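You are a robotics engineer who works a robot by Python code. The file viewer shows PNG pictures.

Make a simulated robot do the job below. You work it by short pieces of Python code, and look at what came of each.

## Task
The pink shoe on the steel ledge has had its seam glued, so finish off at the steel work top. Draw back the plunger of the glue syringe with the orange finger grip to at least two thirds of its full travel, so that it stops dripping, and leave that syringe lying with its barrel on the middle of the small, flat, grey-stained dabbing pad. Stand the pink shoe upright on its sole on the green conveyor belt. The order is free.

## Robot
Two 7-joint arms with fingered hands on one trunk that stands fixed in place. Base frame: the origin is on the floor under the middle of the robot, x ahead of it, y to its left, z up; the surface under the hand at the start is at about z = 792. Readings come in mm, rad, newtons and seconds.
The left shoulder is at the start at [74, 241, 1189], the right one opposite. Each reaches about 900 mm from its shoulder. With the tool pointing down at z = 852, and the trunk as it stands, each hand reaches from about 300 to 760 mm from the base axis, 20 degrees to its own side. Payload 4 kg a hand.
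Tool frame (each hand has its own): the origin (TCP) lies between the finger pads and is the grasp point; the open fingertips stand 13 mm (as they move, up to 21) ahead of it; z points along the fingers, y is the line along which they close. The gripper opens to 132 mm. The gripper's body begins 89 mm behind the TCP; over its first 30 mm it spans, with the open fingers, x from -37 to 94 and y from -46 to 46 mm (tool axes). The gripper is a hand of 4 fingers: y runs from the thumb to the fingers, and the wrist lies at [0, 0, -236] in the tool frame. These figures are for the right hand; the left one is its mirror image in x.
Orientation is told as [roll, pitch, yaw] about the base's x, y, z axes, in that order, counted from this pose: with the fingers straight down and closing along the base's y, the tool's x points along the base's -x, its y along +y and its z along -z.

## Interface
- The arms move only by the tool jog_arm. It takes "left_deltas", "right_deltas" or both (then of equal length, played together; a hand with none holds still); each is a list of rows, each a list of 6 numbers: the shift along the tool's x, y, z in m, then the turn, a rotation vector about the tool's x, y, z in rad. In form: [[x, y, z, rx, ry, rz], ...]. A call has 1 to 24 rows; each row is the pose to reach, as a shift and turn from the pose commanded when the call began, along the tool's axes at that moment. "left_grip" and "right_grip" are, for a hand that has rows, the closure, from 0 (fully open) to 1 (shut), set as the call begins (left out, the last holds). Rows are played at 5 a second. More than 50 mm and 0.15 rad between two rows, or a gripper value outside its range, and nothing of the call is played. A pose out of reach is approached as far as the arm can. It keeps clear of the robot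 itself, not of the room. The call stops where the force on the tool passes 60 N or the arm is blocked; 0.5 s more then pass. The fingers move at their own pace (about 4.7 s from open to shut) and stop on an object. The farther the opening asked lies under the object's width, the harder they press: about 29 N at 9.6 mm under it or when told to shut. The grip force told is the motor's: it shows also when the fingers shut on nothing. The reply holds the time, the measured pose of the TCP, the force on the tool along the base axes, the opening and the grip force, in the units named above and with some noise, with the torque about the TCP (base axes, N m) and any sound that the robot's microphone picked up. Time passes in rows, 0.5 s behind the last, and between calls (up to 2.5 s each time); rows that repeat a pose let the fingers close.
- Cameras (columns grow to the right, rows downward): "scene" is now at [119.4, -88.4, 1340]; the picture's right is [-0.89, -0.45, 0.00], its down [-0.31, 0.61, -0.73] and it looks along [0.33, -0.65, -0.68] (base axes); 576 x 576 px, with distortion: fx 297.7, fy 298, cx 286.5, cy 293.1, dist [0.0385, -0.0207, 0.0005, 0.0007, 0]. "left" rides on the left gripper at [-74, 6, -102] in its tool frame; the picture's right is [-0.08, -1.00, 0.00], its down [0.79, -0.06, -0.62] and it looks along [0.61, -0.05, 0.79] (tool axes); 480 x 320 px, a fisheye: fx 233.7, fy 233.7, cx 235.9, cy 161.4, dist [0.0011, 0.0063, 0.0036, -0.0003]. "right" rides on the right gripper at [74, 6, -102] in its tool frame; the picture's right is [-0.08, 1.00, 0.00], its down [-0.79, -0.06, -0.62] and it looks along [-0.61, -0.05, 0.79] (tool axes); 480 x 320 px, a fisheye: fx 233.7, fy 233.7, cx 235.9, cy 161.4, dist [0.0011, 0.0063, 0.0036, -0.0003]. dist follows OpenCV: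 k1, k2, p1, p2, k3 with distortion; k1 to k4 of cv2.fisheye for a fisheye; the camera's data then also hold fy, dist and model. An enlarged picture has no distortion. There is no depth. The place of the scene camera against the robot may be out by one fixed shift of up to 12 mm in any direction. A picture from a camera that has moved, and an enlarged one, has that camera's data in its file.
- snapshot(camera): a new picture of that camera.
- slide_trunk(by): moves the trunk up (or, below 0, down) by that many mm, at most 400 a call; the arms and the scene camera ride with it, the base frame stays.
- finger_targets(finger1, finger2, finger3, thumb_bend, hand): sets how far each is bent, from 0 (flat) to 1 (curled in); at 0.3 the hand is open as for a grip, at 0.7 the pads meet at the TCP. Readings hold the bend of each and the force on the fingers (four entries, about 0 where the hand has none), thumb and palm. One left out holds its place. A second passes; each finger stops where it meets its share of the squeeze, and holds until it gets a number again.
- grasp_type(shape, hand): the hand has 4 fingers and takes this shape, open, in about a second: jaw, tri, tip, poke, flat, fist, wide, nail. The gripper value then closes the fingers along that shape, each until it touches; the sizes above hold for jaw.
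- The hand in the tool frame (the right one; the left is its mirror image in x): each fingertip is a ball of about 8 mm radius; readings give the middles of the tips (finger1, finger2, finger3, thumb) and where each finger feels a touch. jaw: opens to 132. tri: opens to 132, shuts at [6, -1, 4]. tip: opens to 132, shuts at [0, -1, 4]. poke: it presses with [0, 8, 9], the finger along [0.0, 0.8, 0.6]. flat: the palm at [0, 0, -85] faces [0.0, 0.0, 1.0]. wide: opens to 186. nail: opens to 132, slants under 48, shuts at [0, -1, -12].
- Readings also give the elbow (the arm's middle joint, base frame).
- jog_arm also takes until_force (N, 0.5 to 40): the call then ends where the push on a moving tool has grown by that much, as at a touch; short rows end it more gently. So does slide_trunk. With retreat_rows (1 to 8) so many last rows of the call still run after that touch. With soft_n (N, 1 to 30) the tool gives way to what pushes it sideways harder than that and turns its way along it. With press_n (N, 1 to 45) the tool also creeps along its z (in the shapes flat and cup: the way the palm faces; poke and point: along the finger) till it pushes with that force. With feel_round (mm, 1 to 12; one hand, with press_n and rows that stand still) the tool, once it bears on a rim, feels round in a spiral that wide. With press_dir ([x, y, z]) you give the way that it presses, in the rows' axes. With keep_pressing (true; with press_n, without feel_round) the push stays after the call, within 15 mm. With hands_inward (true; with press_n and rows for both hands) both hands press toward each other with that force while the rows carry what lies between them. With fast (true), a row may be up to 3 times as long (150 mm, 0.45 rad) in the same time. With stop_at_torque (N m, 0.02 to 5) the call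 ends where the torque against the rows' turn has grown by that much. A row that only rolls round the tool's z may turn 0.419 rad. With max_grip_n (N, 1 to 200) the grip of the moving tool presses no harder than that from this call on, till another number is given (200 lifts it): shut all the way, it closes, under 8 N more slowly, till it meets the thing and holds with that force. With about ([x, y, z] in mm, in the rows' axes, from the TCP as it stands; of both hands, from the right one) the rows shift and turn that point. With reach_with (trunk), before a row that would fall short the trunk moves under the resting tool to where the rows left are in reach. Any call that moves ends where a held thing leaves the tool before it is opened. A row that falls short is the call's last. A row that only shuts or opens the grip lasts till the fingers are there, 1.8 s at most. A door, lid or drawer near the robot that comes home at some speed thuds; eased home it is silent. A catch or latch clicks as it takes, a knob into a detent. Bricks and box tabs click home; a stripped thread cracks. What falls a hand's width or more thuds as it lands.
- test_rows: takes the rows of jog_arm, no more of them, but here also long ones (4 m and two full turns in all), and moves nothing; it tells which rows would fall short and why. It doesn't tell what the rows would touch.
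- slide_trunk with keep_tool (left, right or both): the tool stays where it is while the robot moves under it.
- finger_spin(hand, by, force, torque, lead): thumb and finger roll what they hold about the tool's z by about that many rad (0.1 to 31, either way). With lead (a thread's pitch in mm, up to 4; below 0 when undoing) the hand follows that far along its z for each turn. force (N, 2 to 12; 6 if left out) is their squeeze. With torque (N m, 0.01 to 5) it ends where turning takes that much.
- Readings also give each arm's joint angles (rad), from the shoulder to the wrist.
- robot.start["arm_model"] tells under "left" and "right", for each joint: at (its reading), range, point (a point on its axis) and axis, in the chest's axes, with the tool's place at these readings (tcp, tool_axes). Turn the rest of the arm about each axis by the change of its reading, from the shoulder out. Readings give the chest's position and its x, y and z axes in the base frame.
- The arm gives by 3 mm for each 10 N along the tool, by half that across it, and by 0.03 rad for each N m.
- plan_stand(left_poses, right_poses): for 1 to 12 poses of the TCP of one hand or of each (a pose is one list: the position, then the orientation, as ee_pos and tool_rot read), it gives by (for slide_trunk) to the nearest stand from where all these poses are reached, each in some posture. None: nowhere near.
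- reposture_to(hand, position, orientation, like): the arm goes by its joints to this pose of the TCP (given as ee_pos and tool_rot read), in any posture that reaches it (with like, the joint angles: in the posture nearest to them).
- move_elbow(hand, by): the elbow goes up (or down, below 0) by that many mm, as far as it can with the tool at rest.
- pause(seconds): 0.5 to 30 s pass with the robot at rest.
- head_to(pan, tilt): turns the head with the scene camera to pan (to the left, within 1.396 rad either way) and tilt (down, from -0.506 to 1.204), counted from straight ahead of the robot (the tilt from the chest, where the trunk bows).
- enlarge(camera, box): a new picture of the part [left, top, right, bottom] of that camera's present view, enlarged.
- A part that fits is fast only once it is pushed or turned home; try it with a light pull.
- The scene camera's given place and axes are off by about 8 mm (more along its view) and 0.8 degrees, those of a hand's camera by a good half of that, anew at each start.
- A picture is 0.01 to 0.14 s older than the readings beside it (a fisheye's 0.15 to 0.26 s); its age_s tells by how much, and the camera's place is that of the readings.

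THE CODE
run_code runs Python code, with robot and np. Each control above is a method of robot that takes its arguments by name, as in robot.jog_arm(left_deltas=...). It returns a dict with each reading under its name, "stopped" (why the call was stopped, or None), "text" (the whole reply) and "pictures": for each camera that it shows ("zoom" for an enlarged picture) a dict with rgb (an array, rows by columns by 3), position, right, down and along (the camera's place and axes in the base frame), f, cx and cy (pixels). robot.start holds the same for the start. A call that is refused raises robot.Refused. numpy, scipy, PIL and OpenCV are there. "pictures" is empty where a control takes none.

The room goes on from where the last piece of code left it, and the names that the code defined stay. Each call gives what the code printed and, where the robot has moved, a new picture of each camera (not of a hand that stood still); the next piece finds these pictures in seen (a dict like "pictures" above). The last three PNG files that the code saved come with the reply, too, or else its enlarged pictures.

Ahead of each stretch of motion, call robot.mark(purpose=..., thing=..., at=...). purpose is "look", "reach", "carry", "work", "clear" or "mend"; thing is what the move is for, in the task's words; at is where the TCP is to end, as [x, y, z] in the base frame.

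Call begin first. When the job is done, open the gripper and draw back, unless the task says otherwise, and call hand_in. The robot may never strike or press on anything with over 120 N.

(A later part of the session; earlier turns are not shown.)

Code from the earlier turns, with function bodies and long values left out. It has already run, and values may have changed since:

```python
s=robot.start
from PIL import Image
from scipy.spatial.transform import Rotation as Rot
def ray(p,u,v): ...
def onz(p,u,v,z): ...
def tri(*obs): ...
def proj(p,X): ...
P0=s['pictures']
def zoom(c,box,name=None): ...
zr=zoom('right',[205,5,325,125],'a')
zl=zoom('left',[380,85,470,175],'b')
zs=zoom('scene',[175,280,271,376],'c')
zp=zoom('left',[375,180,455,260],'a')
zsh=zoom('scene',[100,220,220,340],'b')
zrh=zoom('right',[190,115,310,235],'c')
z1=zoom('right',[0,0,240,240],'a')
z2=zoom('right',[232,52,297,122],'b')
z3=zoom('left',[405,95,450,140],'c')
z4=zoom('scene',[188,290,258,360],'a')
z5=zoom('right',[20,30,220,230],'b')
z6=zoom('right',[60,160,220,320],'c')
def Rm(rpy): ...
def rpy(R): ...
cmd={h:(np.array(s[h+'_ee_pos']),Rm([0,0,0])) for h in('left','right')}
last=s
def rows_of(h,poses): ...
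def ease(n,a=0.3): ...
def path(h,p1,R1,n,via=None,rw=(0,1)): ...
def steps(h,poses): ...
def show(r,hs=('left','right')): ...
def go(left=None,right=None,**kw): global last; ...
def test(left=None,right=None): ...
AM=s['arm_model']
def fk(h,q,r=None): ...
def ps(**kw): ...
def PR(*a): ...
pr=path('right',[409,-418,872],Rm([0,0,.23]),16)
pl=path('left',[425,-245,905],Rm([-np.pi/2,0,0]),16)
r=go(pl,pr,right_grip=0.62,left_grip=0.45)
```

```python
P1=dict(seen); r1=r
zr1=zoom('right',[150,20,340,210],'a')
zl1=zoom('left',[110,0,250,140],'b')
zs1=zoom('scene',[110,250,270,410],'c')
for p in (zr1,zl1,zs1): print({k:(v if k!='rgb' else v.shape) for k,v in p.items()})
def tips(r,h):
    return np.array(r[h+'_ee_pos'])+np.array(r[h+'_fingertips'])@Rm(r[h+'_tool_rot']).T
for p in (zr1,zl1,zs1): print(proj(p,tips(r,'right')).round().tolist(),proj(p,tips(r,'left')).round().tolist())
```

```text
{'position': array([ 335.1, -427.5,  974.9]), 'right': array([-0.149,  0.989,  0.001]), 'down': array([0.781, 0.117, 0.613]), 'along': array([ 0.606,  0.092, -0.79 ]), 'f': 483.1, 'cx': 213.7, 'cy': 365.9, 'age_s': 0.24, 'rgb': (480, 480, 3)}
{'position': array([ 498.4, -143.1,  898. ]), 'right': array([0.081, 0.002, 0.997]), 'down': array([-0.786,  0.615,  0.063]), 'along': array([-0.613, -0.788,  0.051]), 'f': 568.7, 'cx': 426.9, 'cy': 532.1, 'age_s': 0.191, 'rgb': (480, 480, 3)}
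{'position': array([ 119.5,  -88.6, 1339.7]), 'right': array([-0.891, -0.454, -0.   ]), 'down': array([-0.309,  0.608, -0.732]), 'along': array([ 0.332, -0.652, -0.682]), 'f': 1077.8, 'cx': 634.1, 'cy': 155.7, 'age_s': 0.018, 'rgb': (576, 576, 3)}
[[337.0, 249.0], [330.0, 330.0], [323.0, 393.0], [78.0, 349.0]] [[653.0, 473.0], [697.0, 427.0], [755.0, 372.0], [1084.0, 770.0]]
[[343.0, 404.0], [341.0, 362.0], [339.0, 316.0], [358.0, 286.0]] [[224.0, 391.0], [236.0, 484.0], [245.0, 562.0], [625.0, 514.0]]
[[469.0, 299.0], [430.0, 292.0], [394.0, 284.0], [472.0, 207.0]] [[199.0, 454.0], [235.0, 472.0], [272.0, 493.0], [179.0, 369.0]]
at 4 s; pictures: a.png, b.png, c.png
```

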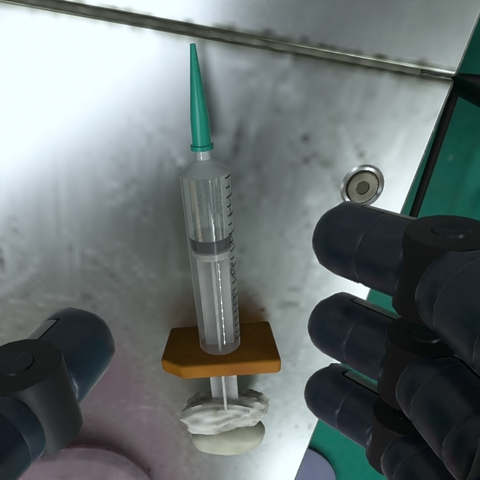

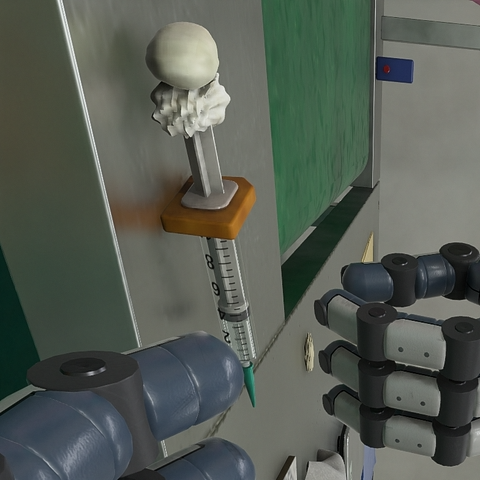

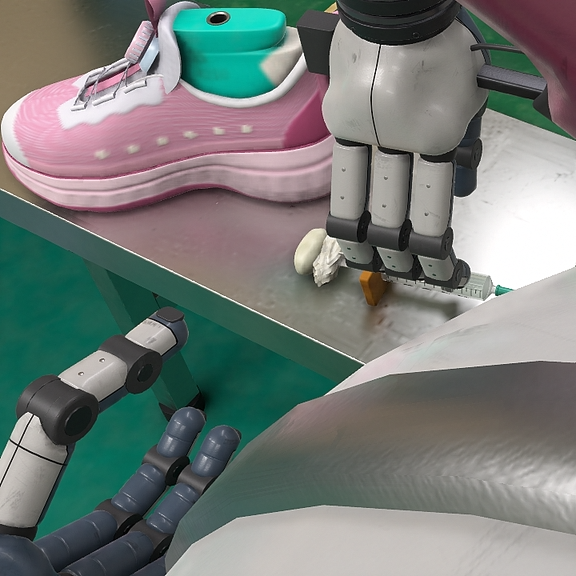

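```python
from PIL import ImageDraw
def grid(p,name,sc=2,pts=None,step=40):
    im=Image.fromarray(p['rgb']); im=im.resize((im.width*sc,im.height*sc),Image.BICUBIC); d=ImageDraw.Draw(im)
    for x in range(0,p['rgb'].shape[1],step):
        d.text((x*sc+2,2),str(x),fill=(255,255,0))
        for y in range(0,p['rgb'].shape[0],step):
            X,Y=(x+.5)*sc,(y+.5)*sc
            d.line([X-3,Y,X+3,Y],fill=(255,255,0));d.line([X,Y-3,X,Y+3],fill=(255,255,0))
    for y in range(step,p['rgb'].shape[0],step): d.text((4,y*sc+2),str(y),fill=(255,255,0))
    if pts is not None:
        for u,v in pts:
            X,Y=(u+.5)*sc,(v+.5)*sc; d.ellipse([X-2,Y-2,X+2,Y+2],fill=(255,0,0))
    im.save(name+'.png')
def ball(p,c,rad=8,n=24):
    d=c-p['position'];L=np.linalg.norm(d);d/=L;a=np.cross(d,[.3,.5,.8]);a/=np.linalg.norm(a);b=np.cross(d,a)
    return proj(p,[c+rad*(np.cos(t)*a+np.sin(t)*b) for t in np.linspace(0,2*np.pi,n,endpoint=False)])
zl1b=zoom('left',[120,50,350,230])
grid(zr1,'a',pts=np.vstack([ball(zr1,c) for c in tips(r,'right')]))
grid(zl1,'b',pts=np.vstack([ball(zl1,c) for c in np.vstack([tips(r,'right'),tips(r,'left')])]))
grid(zl1b,'c',pts=np.vstack([ball(zl1b,c) for c in np.vstack([tips(r,'right'),tips(r,'left')])]))
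```

```text
at 4 s; pictures: a.png, b.png, c.png
```

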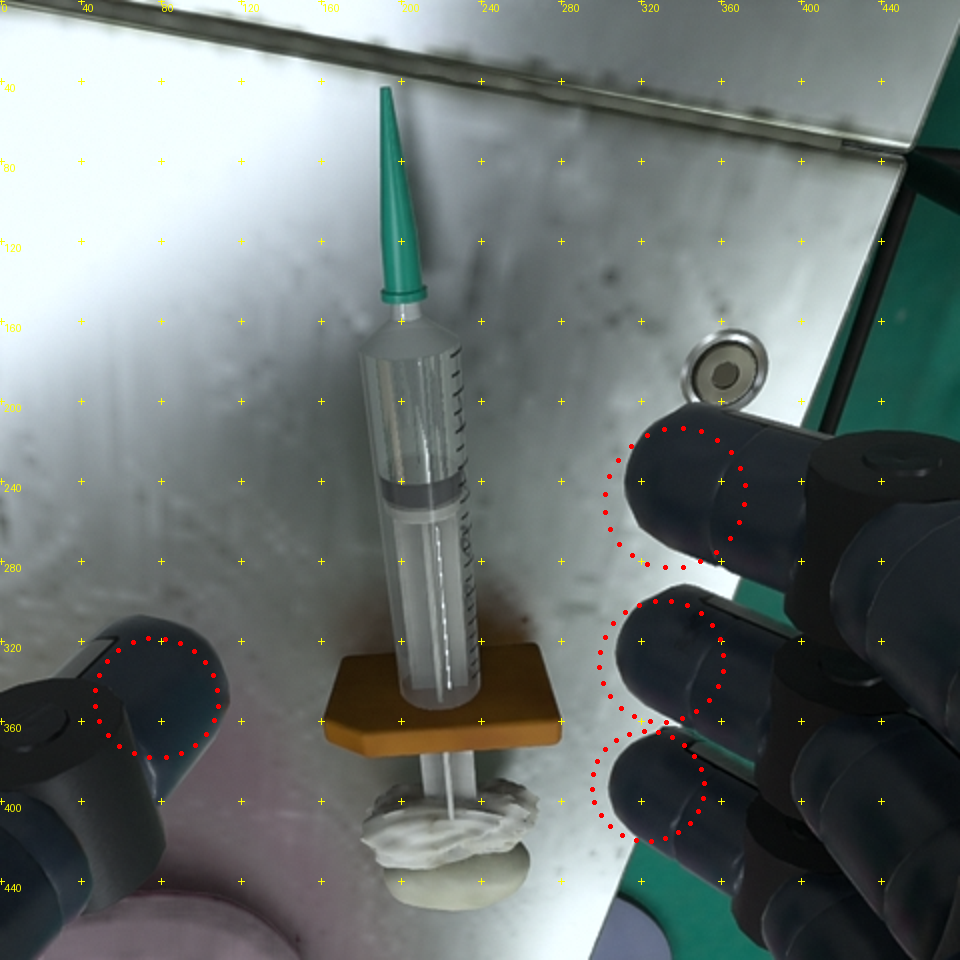

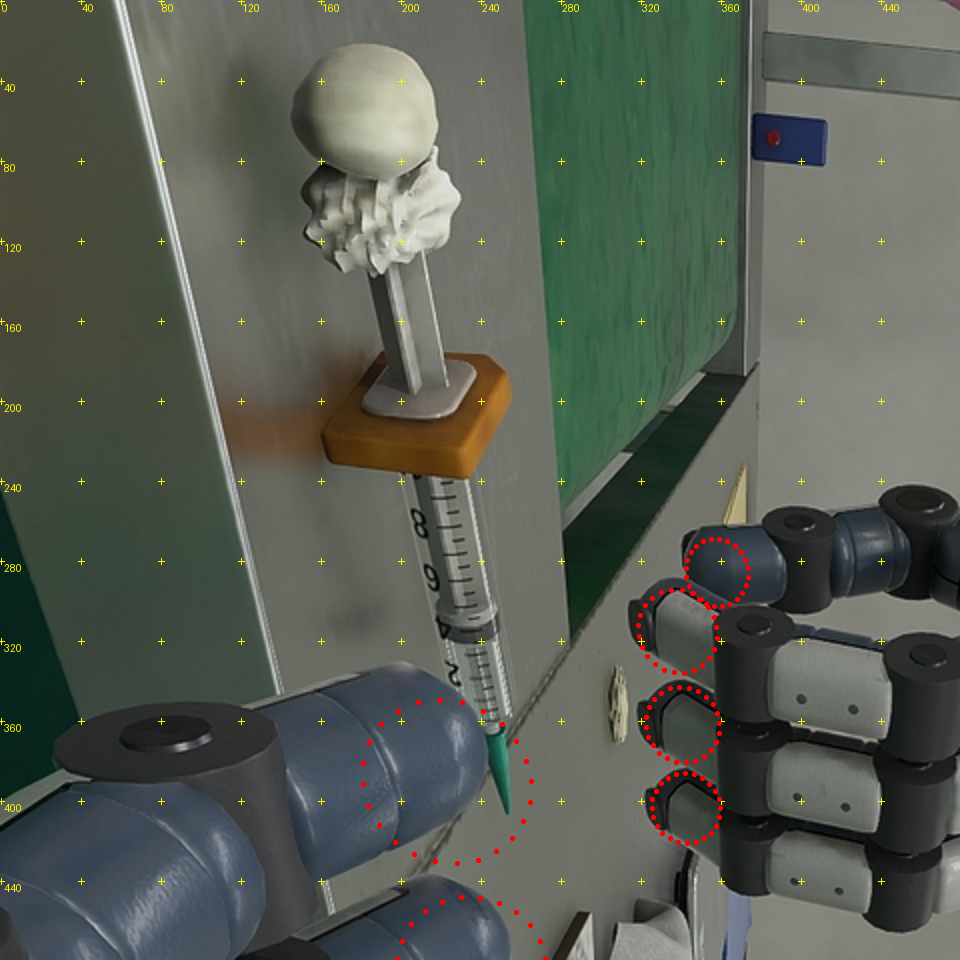

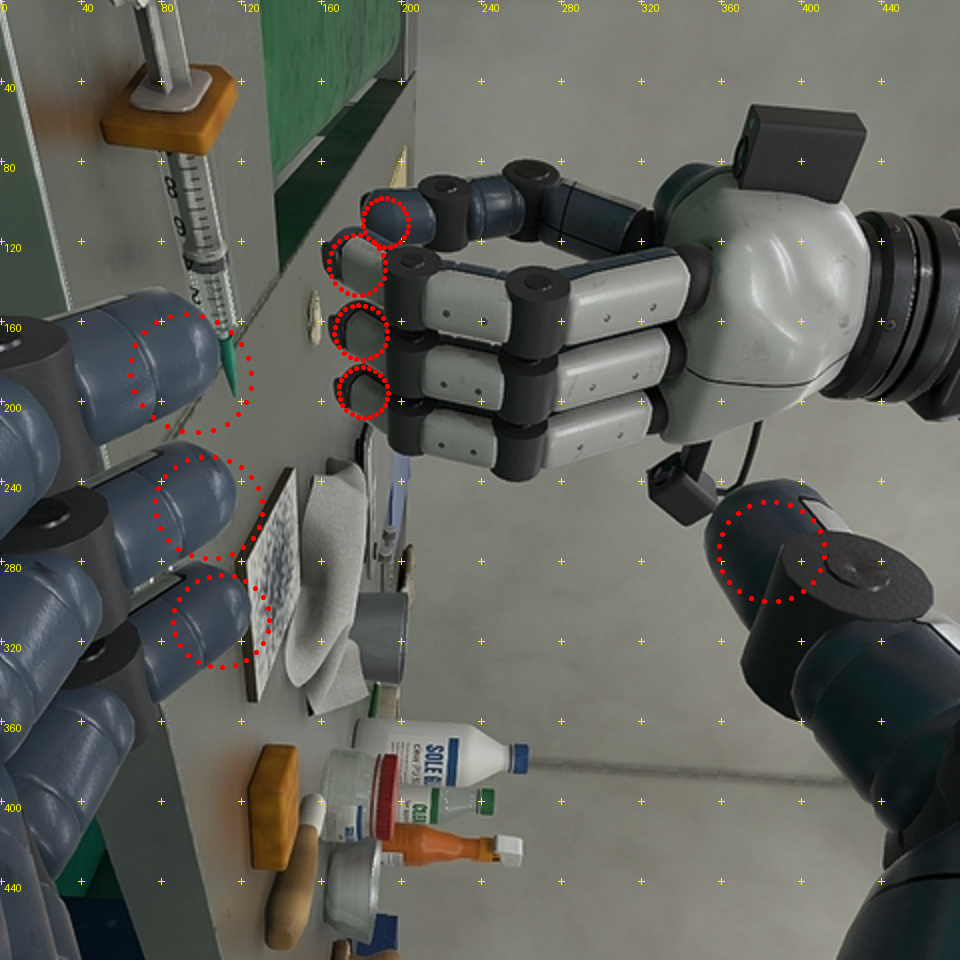

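```python
from scipy.optimize import least_squares
camof={}
def reg(c,*ps):
    for p in ps: p['cam']=c
reg('right',zr,zrh,z1,z2,z5,z6,zr1,P0['right'],P1['right']);reg('left',zl,zp,z3,zl1,zl1b,P0['left'],P1['left']);reg('scene',zs,zsh,z4,zs1,P0['scene'],P1['scene'])
E={c:np.zeros(6) for c in('right','left','scene')}
def C(p,E_=None):
    e=(E_ or E)[p['cam']]; A=np.stack([p['right'],p['down'],p['along']],1)
    q=dict(p); q['position']=p['position']+A@e[:3]; B=A@Rot.from_rotvec(e[3:]).as_matrix()
    q['right'],q['down'],q['along']=B.T; return q
OBS={
'tip':[(zr,165,85),(zl,125,375),(zr1,192.5,43),(zl1,253.5,406)],
'cone':[(zr,182,162),(zl,139,349),(zs,441,303),(zr1,202,147),(z4,498,333)],
'piston':[(zr,202,242),(zl,157,317),(zs,364,288),(zr1,210,242),(zl1,234,314),(z4,394,311)],
'screw':[(zr,316,166),(zl,62,323),(zr1,362,186)],
'corner':[(zr,367,57),(zl,16,358),(zr1,453,77)],
'padA':[(z1,375,164),(zp,98,117),(zl1b,122,282)],
'padB':[(z1,288,160),(zp,215,135),(zl1b,147,234)],
'padC':[(z1,262,22),(zp,138,196)],
'padD':[(z1,377,29),(zl1b,128,349)],
'hole':[(zsh,339,168),(zrh,205,354)],
'flTRf':[(zr1,277,359),(zl1,232,238),(z2,343,203)],
}
for i,(a,b) in enumerate([((376,315),(252,196)),((340,318),(272,221)),((303,323),(293,245)),((265,331),(315,264)),((226,341),(339,280)),((184,349),(364,296))]): OBS['dot%d'%i]=[(zsh,*a),(zrh,*b)]
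tr,tl=tips(r1,'right'),tips(r1,'left')
KN=[(zr1,tr[0],348,238),(zr1,tr[1],338,322),(zr1,tr[2],331,389),(zr1,tr[3],84,339),
(zl1,tl[0],203,373),(zl1,tl[1],217,475),(zl1,tr[2],337,313),(zl1,tr[1],339,360),(zl1,tr[0],341,402),(zl1,tr[3],358,282),
(zl1b,tl[0],80,174),(zl1b,tl[1],91,246),(zl1b,tl[2],100,305),(zl1b,tl[3],379,266),
(zs1,tl[0],188,423),(zs1,tl[1],224,441),(zs1,tl[3],169,327)]
def BA(verbose=True):
    global E,PT
    names=list(OBS); X0=np.array([tri(*[(C(p),u,v) for p,u,v in OBS[n]])[0] for n in names])
    cs=list(E)
    def one(p,X,u,v,E_):
        o,d=ray(C(p,E_),u,v); w=X-o; L=w@d; return (w-L*d)/(0.5+L*0.002)
    def res(x):
        E_={c:x[6*i:6*i+6] for i,c in enumerate(cs)}; X=x[18:].reshape(-1,3); out=[]
        for c in cs: out+=list(E_[c][:3]/(8 if c=='scene' else 3))+list(E_[c][3:]/(0.01 if c=='scene' else .006))
        for n,Xi in zip(names,X):
            for p,u,v in OBS[n]: out+=list(one(p,Xi,u,v,E_))
        for p,Xi,u,v in KN: out+=list(one(p,Xi,u,v,E_))
        return np.array(out)
    sol=least_squares(res,np.r_[np.concatenate([E[c] for c in cs]),X0.ravel()],loss='soft_l1',x_scale='jac')
    E={c:sol.x[6*i:6*i+6] for i,c in enumerate(cs)}; PT=dict(zip(names,sol.x[18:].reshape(-1,3)))
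    if verbose:
        print(E)
        for n in names: print(n,PT[n].round(1),tri(*[(C(p),u,v) for p,u,v in OBS[n]])[1])
        print([(proj(C(p),X)[0]-[u,v]).round(1).tolist() for p,X,u,v in KN])
BA()
```

```text
{'right': array([-2.322,  1.47 ,  2.582, -0.003,  0.004,  0.   ]), 'left': array([ 3.517,  2.45 ,  1.929,  0.004, -0.004, -0.006]), 'scene': array([ 3.311, 14.138, -6.781, -0.001,  0.008, -0.002])}
tip [ 350.5 -432.9  816.2] [0.5, 0.5, 0.4, 0.5]
cone [ 376.5 -426.6  815.9] [1.1, 1.0, 0.5, 0.1, 0.6]
piston [ 406.  -419.4  816.5] [1.6, 1.2, 0.4, 0.6, 1.1, 0.1]
screw [ 384.4 -369.   801.4] [0.1, 0.4, 0.3]
corner [ 348.3 -352.3  801.2] [0.4, 0.6, 0.2]
padA [ 256.9 -449.8  807.1] [0.3, 0.8, 0.5]
padB [ 245.9 -557.1  809. ] [0.5, 1.5, 1.1]
padC [ 160.1 -549.2  805.5] [0.3, 0.3]
padD [ 174.2 -440.3  808.2] [1.5, 1.5]
hole [ 593.1 -458.   930.4] [0.2, 0.2]
flTRf [ 443.9 -388.2  828.3] [0.3, 0.3, 0.3]
dot0 [ 570.6 -435.1  864.4] [0.1, 0.1]
dot1 [ 586.7 -426.7  862.6] [0.0, 0.0]
dot2 [ 603.2 -417.3  860.5] [0.4, 0.4]
dot3 [ 619.  -406.8  857.1] [0.4, 0.4]
dot4 [ 633.7 -394.7  853.9] [0.2, 0.2]
dot5 [ 647.9 -381.8  852.1] [0.6, 0.6]
[[-0.7, 0.5], [1.1, 0.4], [0.1, -2.5], [-2.0, 2.2], [3.5, 4.6], [3.6, -1.9], [-4.0, -3.1], [-3.2, -2.8], [-3.2, -2.4], [-3.2, -0.1], [3.2, 3.1], [2.3, -0.1], [0.4, -1.0], [-1.3, 4.0], [-0.8, -0.9], [-1.2, -1.5], [-2.1, 5.6]]
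at 4 s; pictures: none, as the robot has not moved
```

```python
print(onz(C(zr1),220,342,816),onz(C(zr1),228,436,816))
G=[413.3,-416.6,819.0]
robot.mark(purpose='reach',thing='glue syringe with the orange finger grip',at=G)
r=go(right=path('right',G,Rm([0,0,.237]),6),right_grip=0.72); show(r,['right'])
r2=r
zr2=zoom('right',[140,40,340,240]); zl2=zoom('left',[110,0,250,140]); reg('right',zr2);reg('left',zl2)
grid(zr2,'a',pts=np.vstack([ball(C(zr2),c) for c in tips(r,'right')]+[proj(C(zr2),[PT[k] for k in('tip','cone','piston','screw','flTRf')])]))
grid(zl2,'b',pts=np.vstack([ball(C(zl2),c) for c in tips(r,'right')]))
```

```text
[ 447.585 -409.422  816.   ] [ 500.049 -397.174  816.   ]
t 5.2 stopped None
  time_s: 5.2
  right_ee_pos: [412.7, -416.2, 820.1]
  right_tool_rot: [0.003, 0.003, 0.235]
  right_force: [1.0, 1.0, 0.1]
  right_ft_torque: [0.03, -0.04, 0.01]
  right_width: 35.7
  right_finger_force: 0.2
  right_shape: jaw
  right_bend: [0.59, 0.59, 0.59, 0.59]
  right_finger forces: [0.0, 0.1, 0.0, 0.1, 0.1, 0.0]
  right_fingertips: [[22.9, 26.3, 5.3], [-0.3, 26.0, 4.5], [-23.5, 26.0, 5.3], [-0.5, -29.0, 3.5]]
  right_joint angles: [2.122, -0.061, -0.614, 2.014, -1.747, 0.579, -0.279]
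  right_elbow: [392.5, -236.7, 1318.1]
  right joints allow a turn about the tool's z of: [3.316, -3.491]
  trunk travel left (down, up): [-203.0, 149.0]
  chest position: [54.0, -0.6, 1191.3]
  chest axes: [[0.9956, 0.0, -0.0936], [0.0, 1.0, 0.0001], [0.0936, -0.0001, 0.9956]]
  head pan, tilt: [-1.1, 0.75]
at 5 s; pictures: scene, right, a.png, b.png
```

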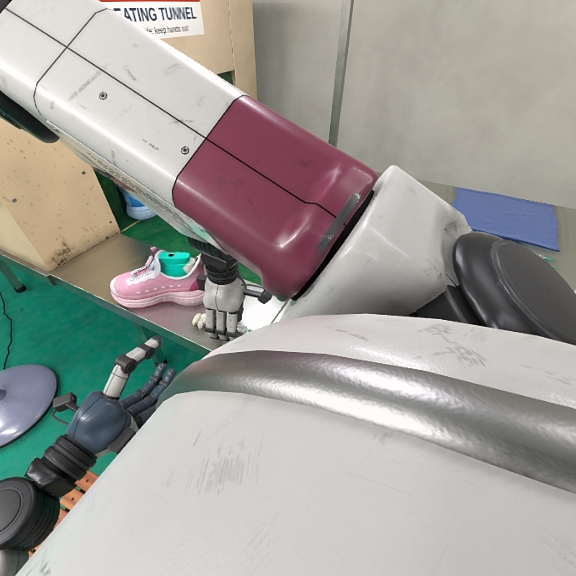

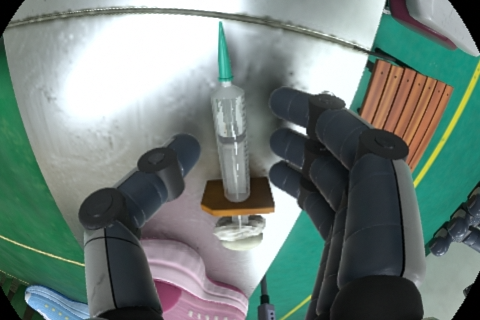

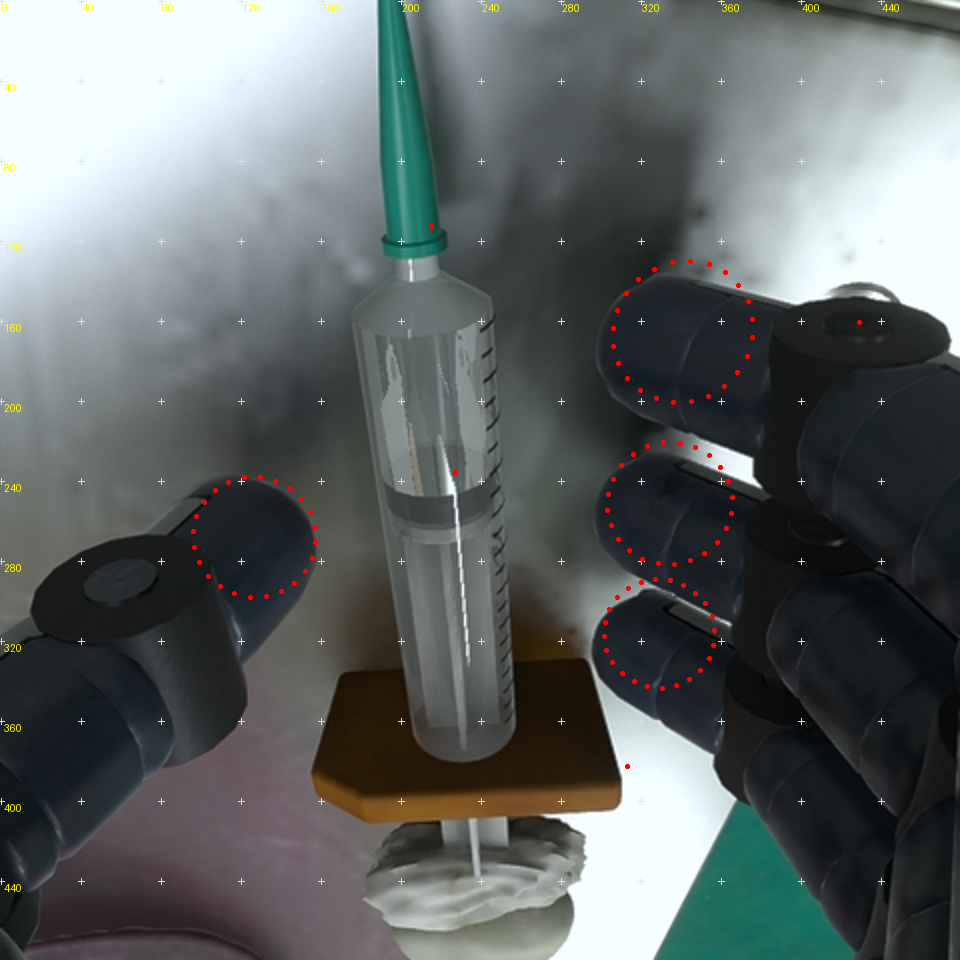

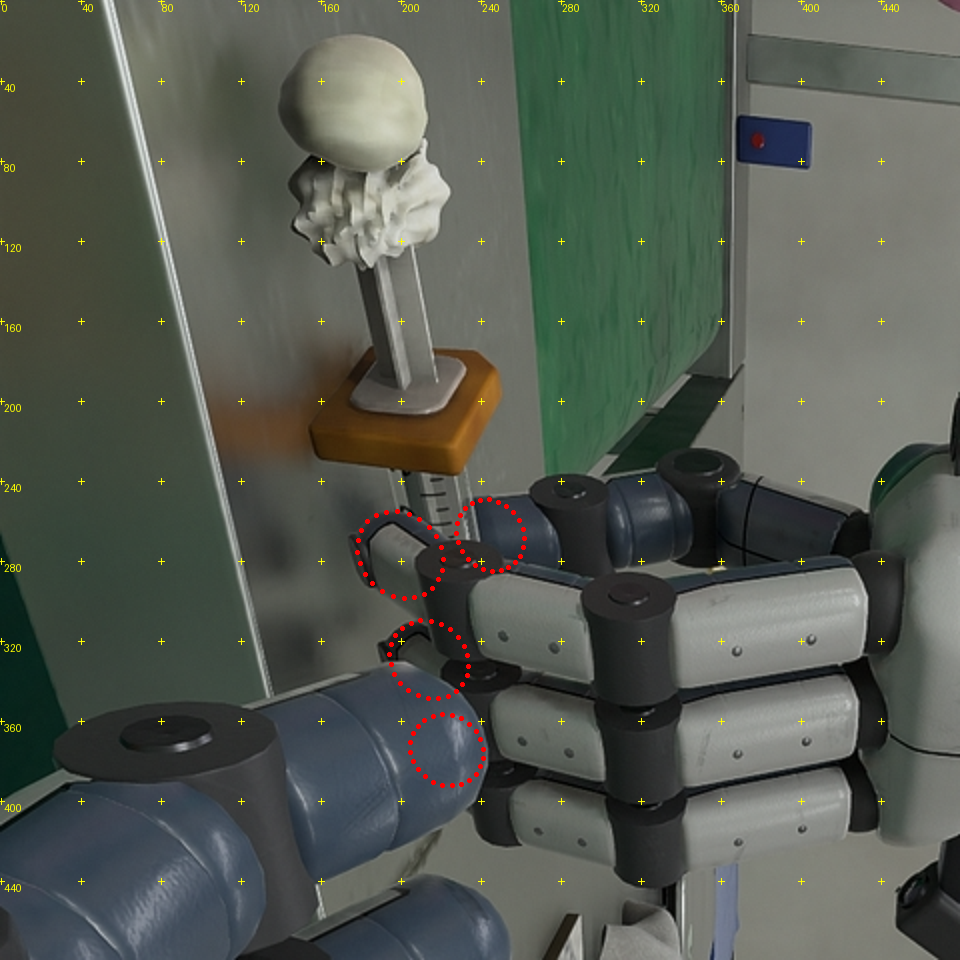

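```python
print(zl2['position'],zl2['along'],zl2['right'],zl1['position'],zl1['along'],zl1['right'])
print(tri((C(zr2),310,392),(C(zl2),226,235)))
OBS['cone'].append((zr2,207,121));OBS['piston'].append((zr2,220,243));OBS['flTRf']+=[(zr2,310,392),(zl2,226,235)]
t2=tips(r2,'right')
KN+=[(zr2,t2[0],334,172),(zr2,t2[1],329,257),(zr2,t2[2],325,322),(zr2,t2[3],127,268),(zl2,t2[2],198,277)]
BA(); print(t2)
```

```text
[ 498.5 -142.8  898.4] [-0.613 -0.789  0.05 ] [0.08  0.001 0.997] [ 498.4 -143.1  898. ] [-0.613 -0.788  0.051] [0.081 0.002 0.997]
(array([ 446.6, -387.8,  827.6]), [1.5, 1.5])
{'right': array([-1.43 ,  0.556,  2.742, -0.006,  0.002, -0.001]), 'left': array([ 3.235,  2.54 ,  2.351,  0.005, -0.002, -0.005]), 'scene': array([ 2.669, 14.223, -6.614,  0.   ,  0.009, -0.004])}
tip [ 350.4 -432.8  816.9] [0.7, 0.3, 0.8, 0.6]
cone [ 376.8 -427.   816.6] [1.0, 1.0, 0.5, 1.0, 0.6, 1.3]
piston [ 406.1 -419.7  817.2] [1.5, 1.2, 0.5, 0.5, 1.3, 0.1, 1.5]
screw [ 384.2 -369.3  801.9] [0.2, 0.6, 0.8]
corner [ 348.2 -352.6  801.8] [0.0, 0.6, 0.5]
padA [ 257.5 -449.8  807.8] [0.1, 0.6, 0.5]
padB [ 246.6 -556.7  810.1] [0.5, 1.3, 1.0]
padC [ 161.4 -548.6  806.8] [0.4, 0.4]
padD [ 175.2 -440.3  808.9] [1.3, 1.3]
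hole [ 593.2 -457.9  930.4] [0.4, 0.4]
flTRf [ 444.5 -388.2  828.3] [1.2, 0.9, 0.5, 1.7, 1.4]
dot0 [ 570.7 -435.2  864.5] [0.2, 0.2]
dot1 [ 586.8 -426.8  862.7] [0.1, 0.1]
dot2 [ 603.3 -417.4  860.5] [0.4, 0.4]
dot3 [ 619.2 -406.9  857.1] [0.3, 0.3]
dot4 [ 633.9 -394.9  853.7] [0.2, 0.2]
dot5 [ 648.2 -381.9  851.9] [0.6, 0.6]
[[-2.8, 3.0], [-0.8, 2.7], [-1.6, -0.5], [-4.2, 4.1], [2.7, 4.2], [2.8, -1.9], [-4.9, -3.2], [-4.1, -2.8], [-4.0, -2.4], [-4.2, -0.1], [2.6, 2.8], [1.8, -0.0], [-0.1, -0.7], [-0.9, 3.7], [-1.1, -0.5], [-1.5, -1.0], [-2.1, 5.9], [4.4, -3.5], [3.1, -3.3], [2.3, -3.7], [-2.0, 2.2], [0.7, 0.2]]
[[ 384.287 -395.943  814.948]
 [ 406.922 -390.835  815.677]
 [ 429.481 -385.431  814.808]
 [ 419.926 -444.279  816.512]]
at 5 s; pictures: none, as the robot has not moved
```

```python
r=go(right=[cmd['right']],right_grip=1.0,max_grip_n=20); show(r,['right'])
zr3=zoom('right',[140,40,340,240],'a'); zl3=zoom('left',[110,0,250,140],'b'); reg('right',zr3);reg('left',zl3)
```

```text
t 6.9 stopped None
  time_s: 6.9
  right_ee_pos: [412.6, -416.2, 820.3]
  right_tool_rot: [0.003, 0.003, 0.235]
  right_force: [0.9, -0.5, -0.5]
  right_mean force: [-0.08, 0.27, -0.09]
  right_ft_torque: [-0.03, 0.02, 0.02]
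  right_width: 12.6
  right_finger_force: 19.8
  right_shape: jaw
  right_bend: [0.68, 0.68, 0.68, 0.65]
  right_finger forces: [6.2, 6.1, 6.2, 0.1, 18.1, 0.1]
  right_fingertips: [[23.2, 11.9, 5.0], [-0.1, 11.6, 5.2], [-23.1, 12.2, 4.7], [0.1, -15.8, 2.5]]
  right_touch: [[23.2, 5.2, 4.6], [-0.2, 5.6, 4.0], [-23.4, 6.6, 4.7], [0.9, -10.2, 4.3]]
  right_joint angles: [2.124, -0.061, -0.614, 2.014, -1.747, 0.579, -0.279]
  right_elbow: [392.5, -236.7, 1318.1]
  right joints allow a turn about the tool's z of: [3.316, -3.491]
  trunk travel left (down, up): [-203.0, 149.0]
  chest position: [54.0, -0.5, 1191.3]
  chest axes: [[0.9956, 0.0, -0.0936], [0.0, 1.0, 0.0], [0.0936, 0.0, 0.9956]]
  head pan, tilt: [-1.1, 0.75]
at 7 s; pictures: scene, right, a.png, b.png
```

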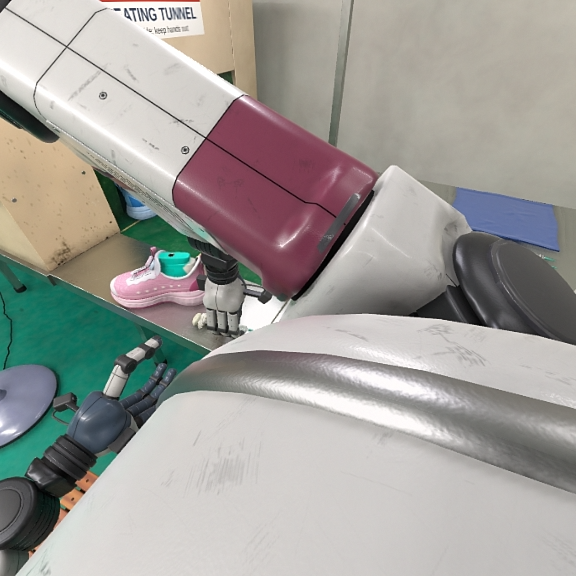

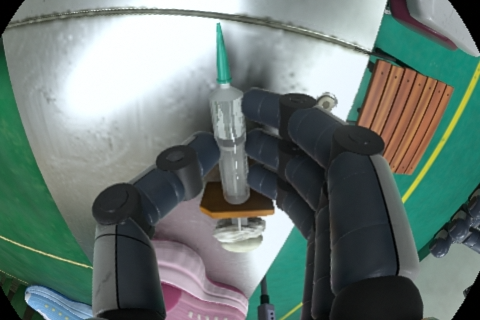

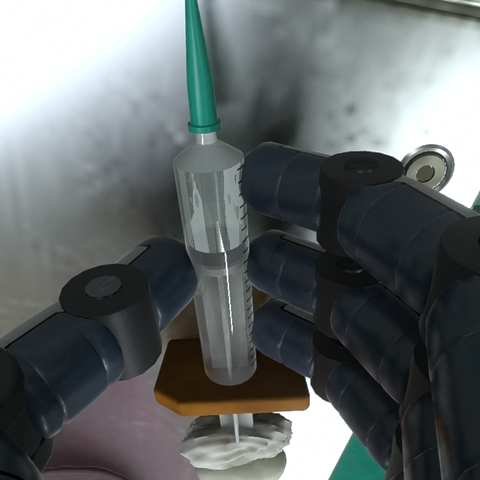

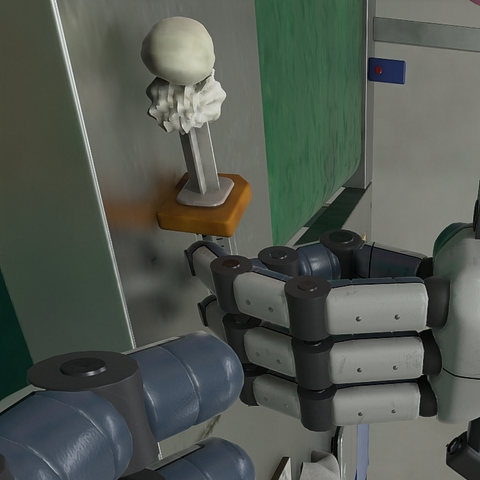

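```python
r3=r
M=[423,-440,908]
pr=path('right',M,Rm([0,0,np.pi/2]),18,via=[[413.3,-416.6,890]],rw=(0.15,1)); pl=path('left',[425,-305,905],cmd['left'][1],18)
print(steps('right',pr),steps('left',pl)); test(pl,pr)
robot.mark(purpose='carry',thing='glue syringe with the orange finger grip',at=M)
r=go(pl,pr); show(r); r4=r
zr4=zoom('right',[140,60,340,260]); zl4=zoom('left',[150,0,330,180]); zs4=zoom('scene',[140,250,250,360]); reg('right',zr4);reg('left',zl4);reg('scene',zs4)
def inR(r,v,h='right'): return np.array(r[h+'_ee_pos'])+np.atleast_2d(v)@Rm(r[h+'_tool_rot']).T
ax=inR(r,[[x,-2.3,4.3] for x in range(-100,70,10)])
for p,n in((zr4,'a'),(zl4,'b'),(zs4,'c')): grid(p,n,pts=proj(C(p),ax))
```

```text
(np.float64(6.8), 0.111) (np.float64(4.2), 0.0)
every row is in reach
left fingertips at the last pose, as now bent (base frame): [[448.0, -310.0, 860.0], [425.0, -310.0, 860.0], [402.0, -310.0, 860.0], [425.0, -308.0, 950.0]]
right fingertips at the last pose, as now bent (base frame): [[411.0, -462.0, 903.0], [411.0, -439.0, 903.0], [411.0, -416.0, 903.0], [439.0, -439.0, 905.0]]
t 10.8 stopped None
  time_s: 10.8
  left_ee_pos: [425.8, -305.0, 904.4]
  left_tool_rot: [-1.571, 0.001, 0.001]
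  left_force: [-0.3, -0.1, -0.9]
  left_ft_torque: [-0.01, -0.04, 0.0]
  left_width: 72.2
  left_finger_force: 0.1
  left_shape: jaw
  left_bend: [0.48, 0.48, 0.48, 0.48]
  left_finger forces: [0.0, 0.0, 0.0, 0.1, 0.0, 0.1]
  left_fingertips: [[-22.9, 42.9, 4.8], [-0.2, 43.5, 5.4], [23.2, 44.3, 5.1], [-0.4, -45.6, 3.0]]
  left_joint angles: [0.705, 0.009, 1.946, 1.386, 2.026, 0.419, -1.447]
  left_elbow: [280.2, 216.7, 915.2]
  right_ee_pos: [423.0, -439.8, 909.1]
  right_tool_rot: [0.0, 0.003, 1.567]
  right_force: [0.5, 0.0, -0.2]
  right_ft_torque: [-0.03, 0.01, -0.02]
  right_width: 12.5
  right_finger_force: 20.4
  right_shape: jaw
  right_bend: [0.68, 0.68, 0.68, 0.65]
  right_finger forces: [6.2, 6.1, 6.1, 0.0, 17.9, 0.0]
  right_fingertips: [[23.2, 11.9, 5.0], [-0.1, 11.6, 5.2], [-23.1, 12.2, 4.7], [0.1, -15.8, 2.5]]
  right_touch: [[22.5, 6.6, 4.8], [0.6, 6.2, 5.2], [-23.1, 6.2, 5.0], [0.6, -10.9, 4.0]]
  right_joint angles: [2.389, 0.003, -0.644, 2.023, -2.213, 0.59, -1.297]
  right_elbow: [345.4, -259.9, 1399.0]
  left joints allow a turn about the tool's z of: [1.571, -4.887]
  right joints allow a turn about the tool's z of: [3.665, -2.094]
  trunk travel left (down, up): [-203.0, 149.0]
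  chest position: [54.4, -1.4, 1189.8]
  chest axes: [[0.9956, 0.0, -0.0942], [0.0, 1.0, 0.0001], [0.0942, -0.0001, 0.9956]]
  head pan, tilt: [-1.1, 0.75]
at 11 s; pictures: scene, right, left, a.png, b.png, c.png
```

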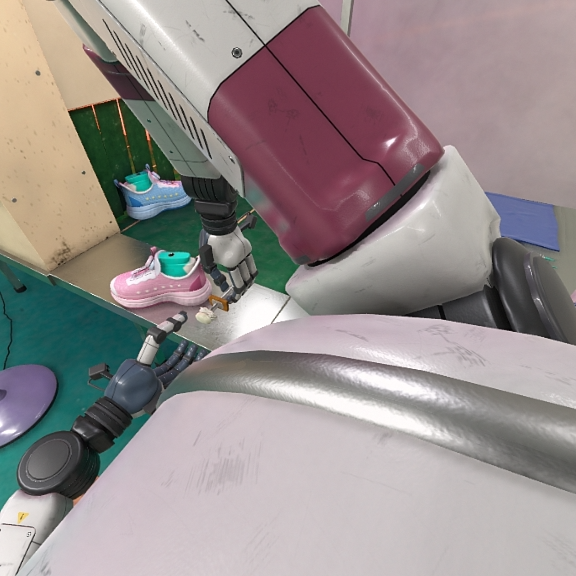

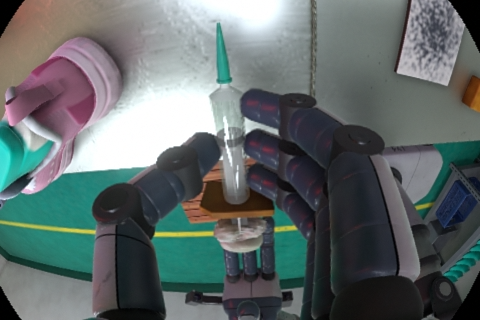

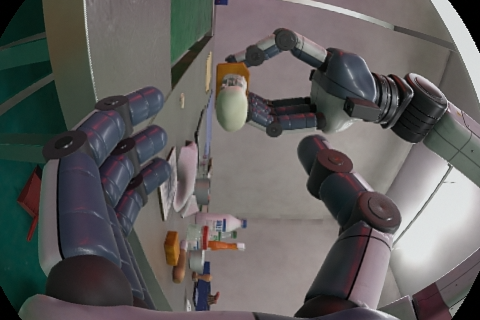

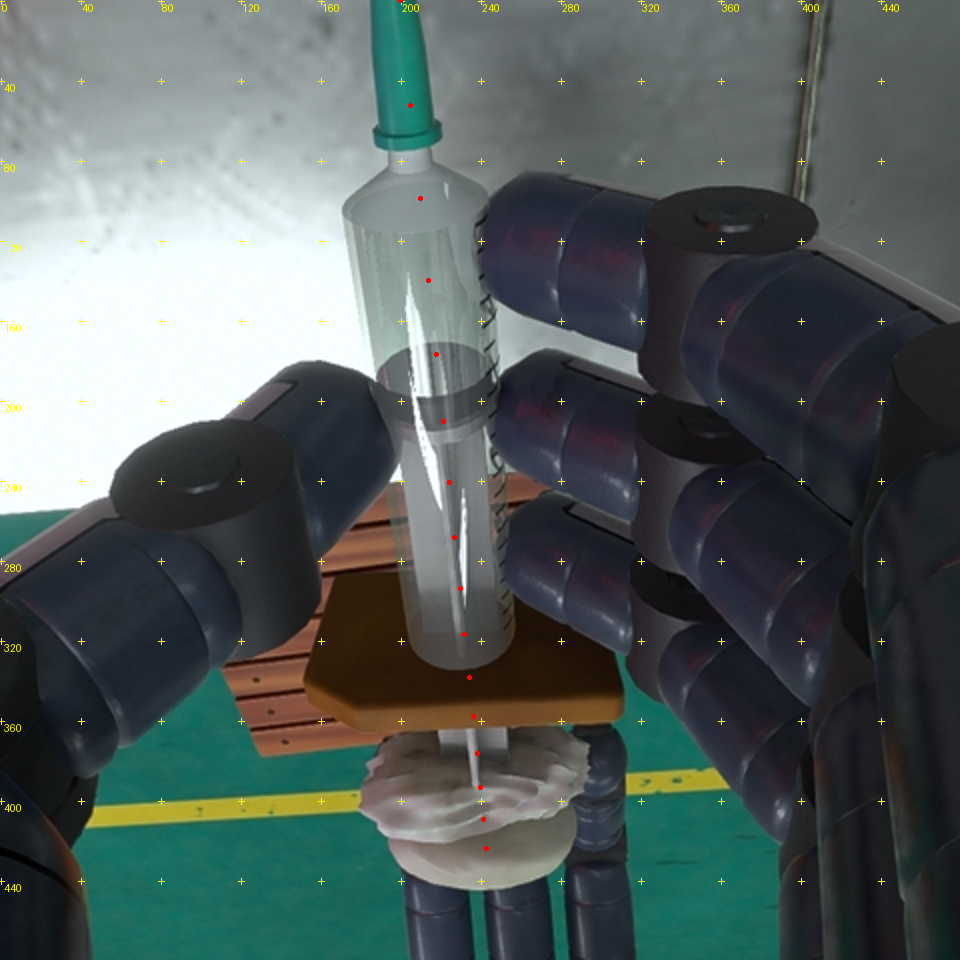

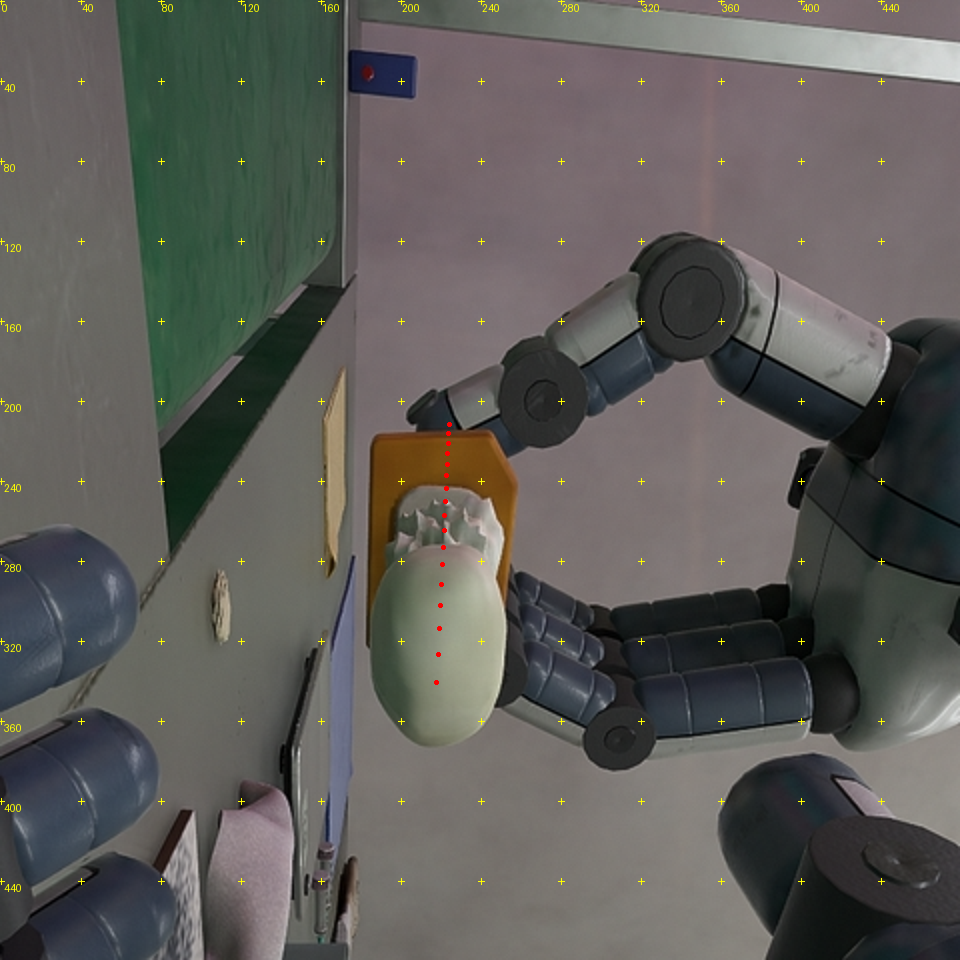

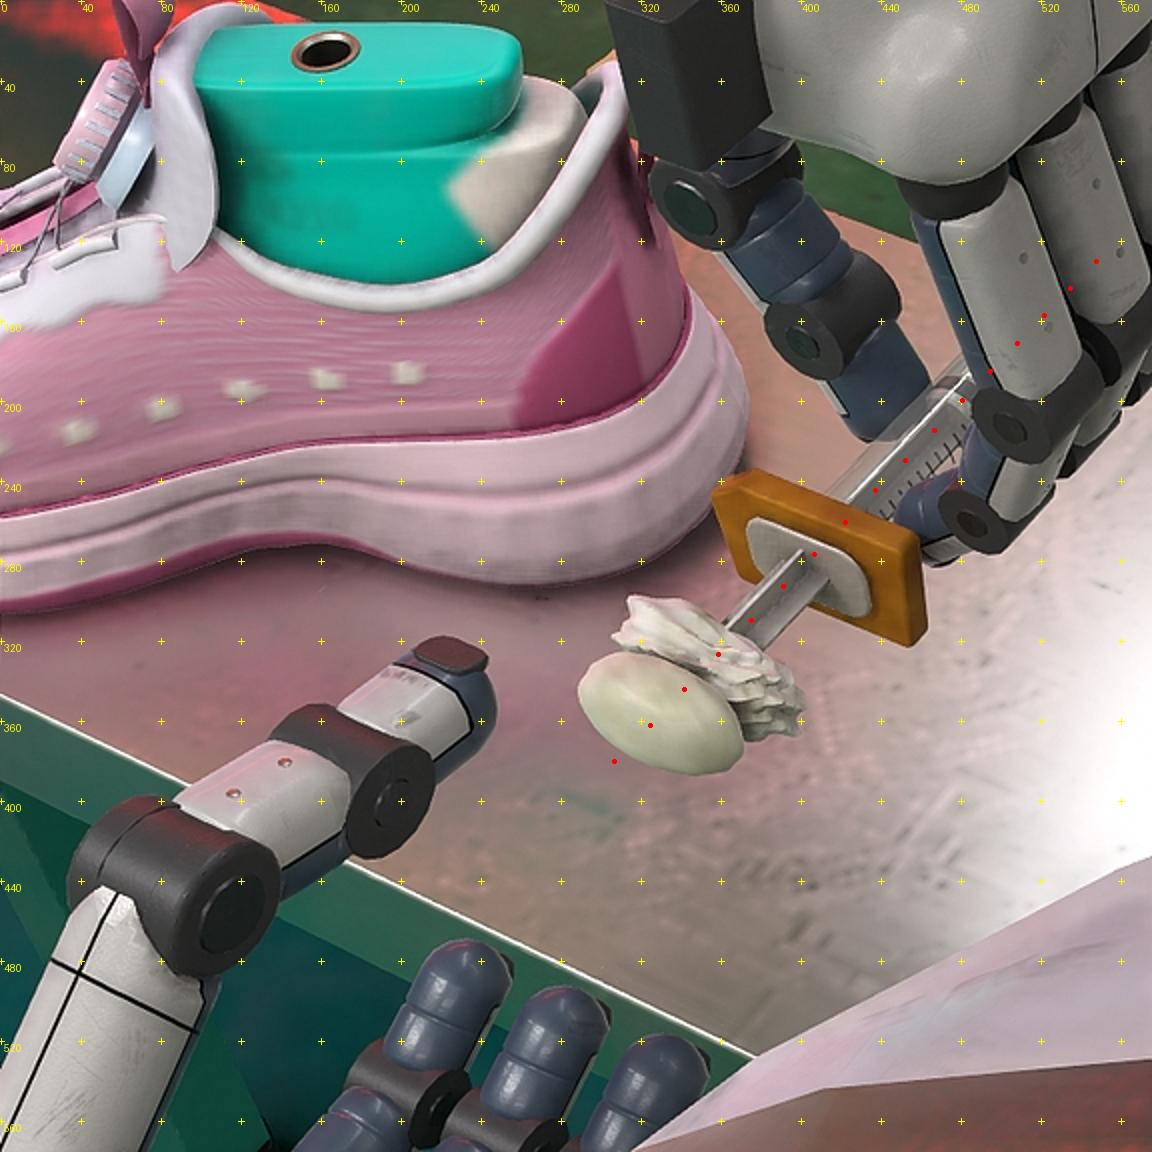

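```python
K=[425,-365.5,904]
pl=path('left',K,cmd['left'][1],7); test(pl)
robot.mark(purpose='reach',thing='plunger of the glue syringe',at=K)
r=go(left=pl,left_grip=0.66)
print(r['stopped'],r['left_ee_pos'],r['left_force'],r['right_force'],r['left_finger forces'])
if not r['stopped'] and np.linalg.norm(np.array(r['left_ee_pos'])-K)<3 and max(r['left_finger forces'])<1:
    r=go(left=[cmd['left']],left_grip=1.0,max_grip_n=15)
show(r); r5=r
zr5=zoom('right',[140,60,340,260],'a'); zl5=zoom('left',[130,20,350,240],'b'); zs5=zoom('scene',[150,250,260,360],'c'); reg('right',zr5);reg('left',zl5);reg('scene',zs5)
```

```text
every row is in reach
left fingertips at the last pose, as now bent (base frame): [[448.0, -370.0, 859.0], [425.0, -370.0, 859.0], [402.0, -370.0, 859.0], [425.0, -368.0, 949.0]]
None [425.9, -364.9, 902.7] [0.3, -0.3, 0.3] [0.6, 0.6, -0.1] [0.0, 0.0, 0.0, 0.0, 0.1, 0.0]
t 15.4 stopped None
  time_s: 15.4
  left_ee_pos: [425.6, -365.4, 903.1]
  left_tool_rot: [-1.573, 0.001, 0.001]
  left_force: [-0.7, -1.6, 1.0]
  left_mean force: [-0.02, -0.17, 0.19]
  left_ft_torque: [-0.05, 0.0, -0.01]
  left_width: 9.1
  left_finger_force: 11.8
  left_shape: jaw
  left_bend: [0.71, 0.66, 0.71, 0.66]
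  left_finger forces: [2.4, 3.2, 3.5, 0.0, 8.5, 0.0]
  left_fingertips: [[-23.6, 7.1, 5.8], [-0.4, 13.9, 4.8], [23.0, 7.3, 4.0], [0.4, -13.9, 3.1]]
  left_touch: [[-18.4, 4.3, 1.2], [0.1, 7.5, 3.5], [18.7, 3.5, 1.3], [-0.9, -6.8, 2.0]]
  left_joint angles: [0.707, -0.183, 1.976, 1.168, 2.021, 0.442, -1.525]
  left_elbow: [274.6, 148.9, 924.7]
  right_ee_pos: [421.2, -440.4, 908.1]
  right_tool_rot: [0.0, 0.003, 1.566]
  right_force: [-0.5, 2.0, -1.3]
  right_mean force: [-0.24, 0.33, -0.44]
  right_ft_torque: [-0.04, -0.01, 0.0]
  right_width: 12.6
  right_finger_force: 20.2
  right_shape: jaw
  right_bend: [0.68, 0.68, 0.68, 0.65]
  right_finger forces: [6.5, 6.0, 5.7, 0.1, 17.9, 0.0]
  right_fingertips: [[23.2, 11.9, 5.0], [-0.1, 11.6, 5.2], [-23.1, 12.2, 4.7], [0.1, -15.8, 2.5]]
  right_touch: [[23.4, 5.8, 5.1], [0.4, 5.9, 5.6], [-23.5, 6.7, 5.2], [0.9, -9.3, 3.6]]
  right_joint angles: [2.389, 0.002, -0.642, 2.023, -2.213, 0.59, -1.295]
  right_elbow: [348.6, -259.0, 1397.7]
  left joints allow a turn about the tool's z of: [1.396, -5.061]
  trunk travel left (down, up): [-203.0, 149.0]
  chest position: [54.5, -1.3, 1189.8]
  chest axes: [[0.9955, 0.0, -0.0944], [0.0, 1.0, 0.0], [0.0944, 0.0, 0.9955]]
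  head pan, tilt: [-1.1, 0.75]
at 15 s; pictures: scene, left, a.png, b.png, c.png
```

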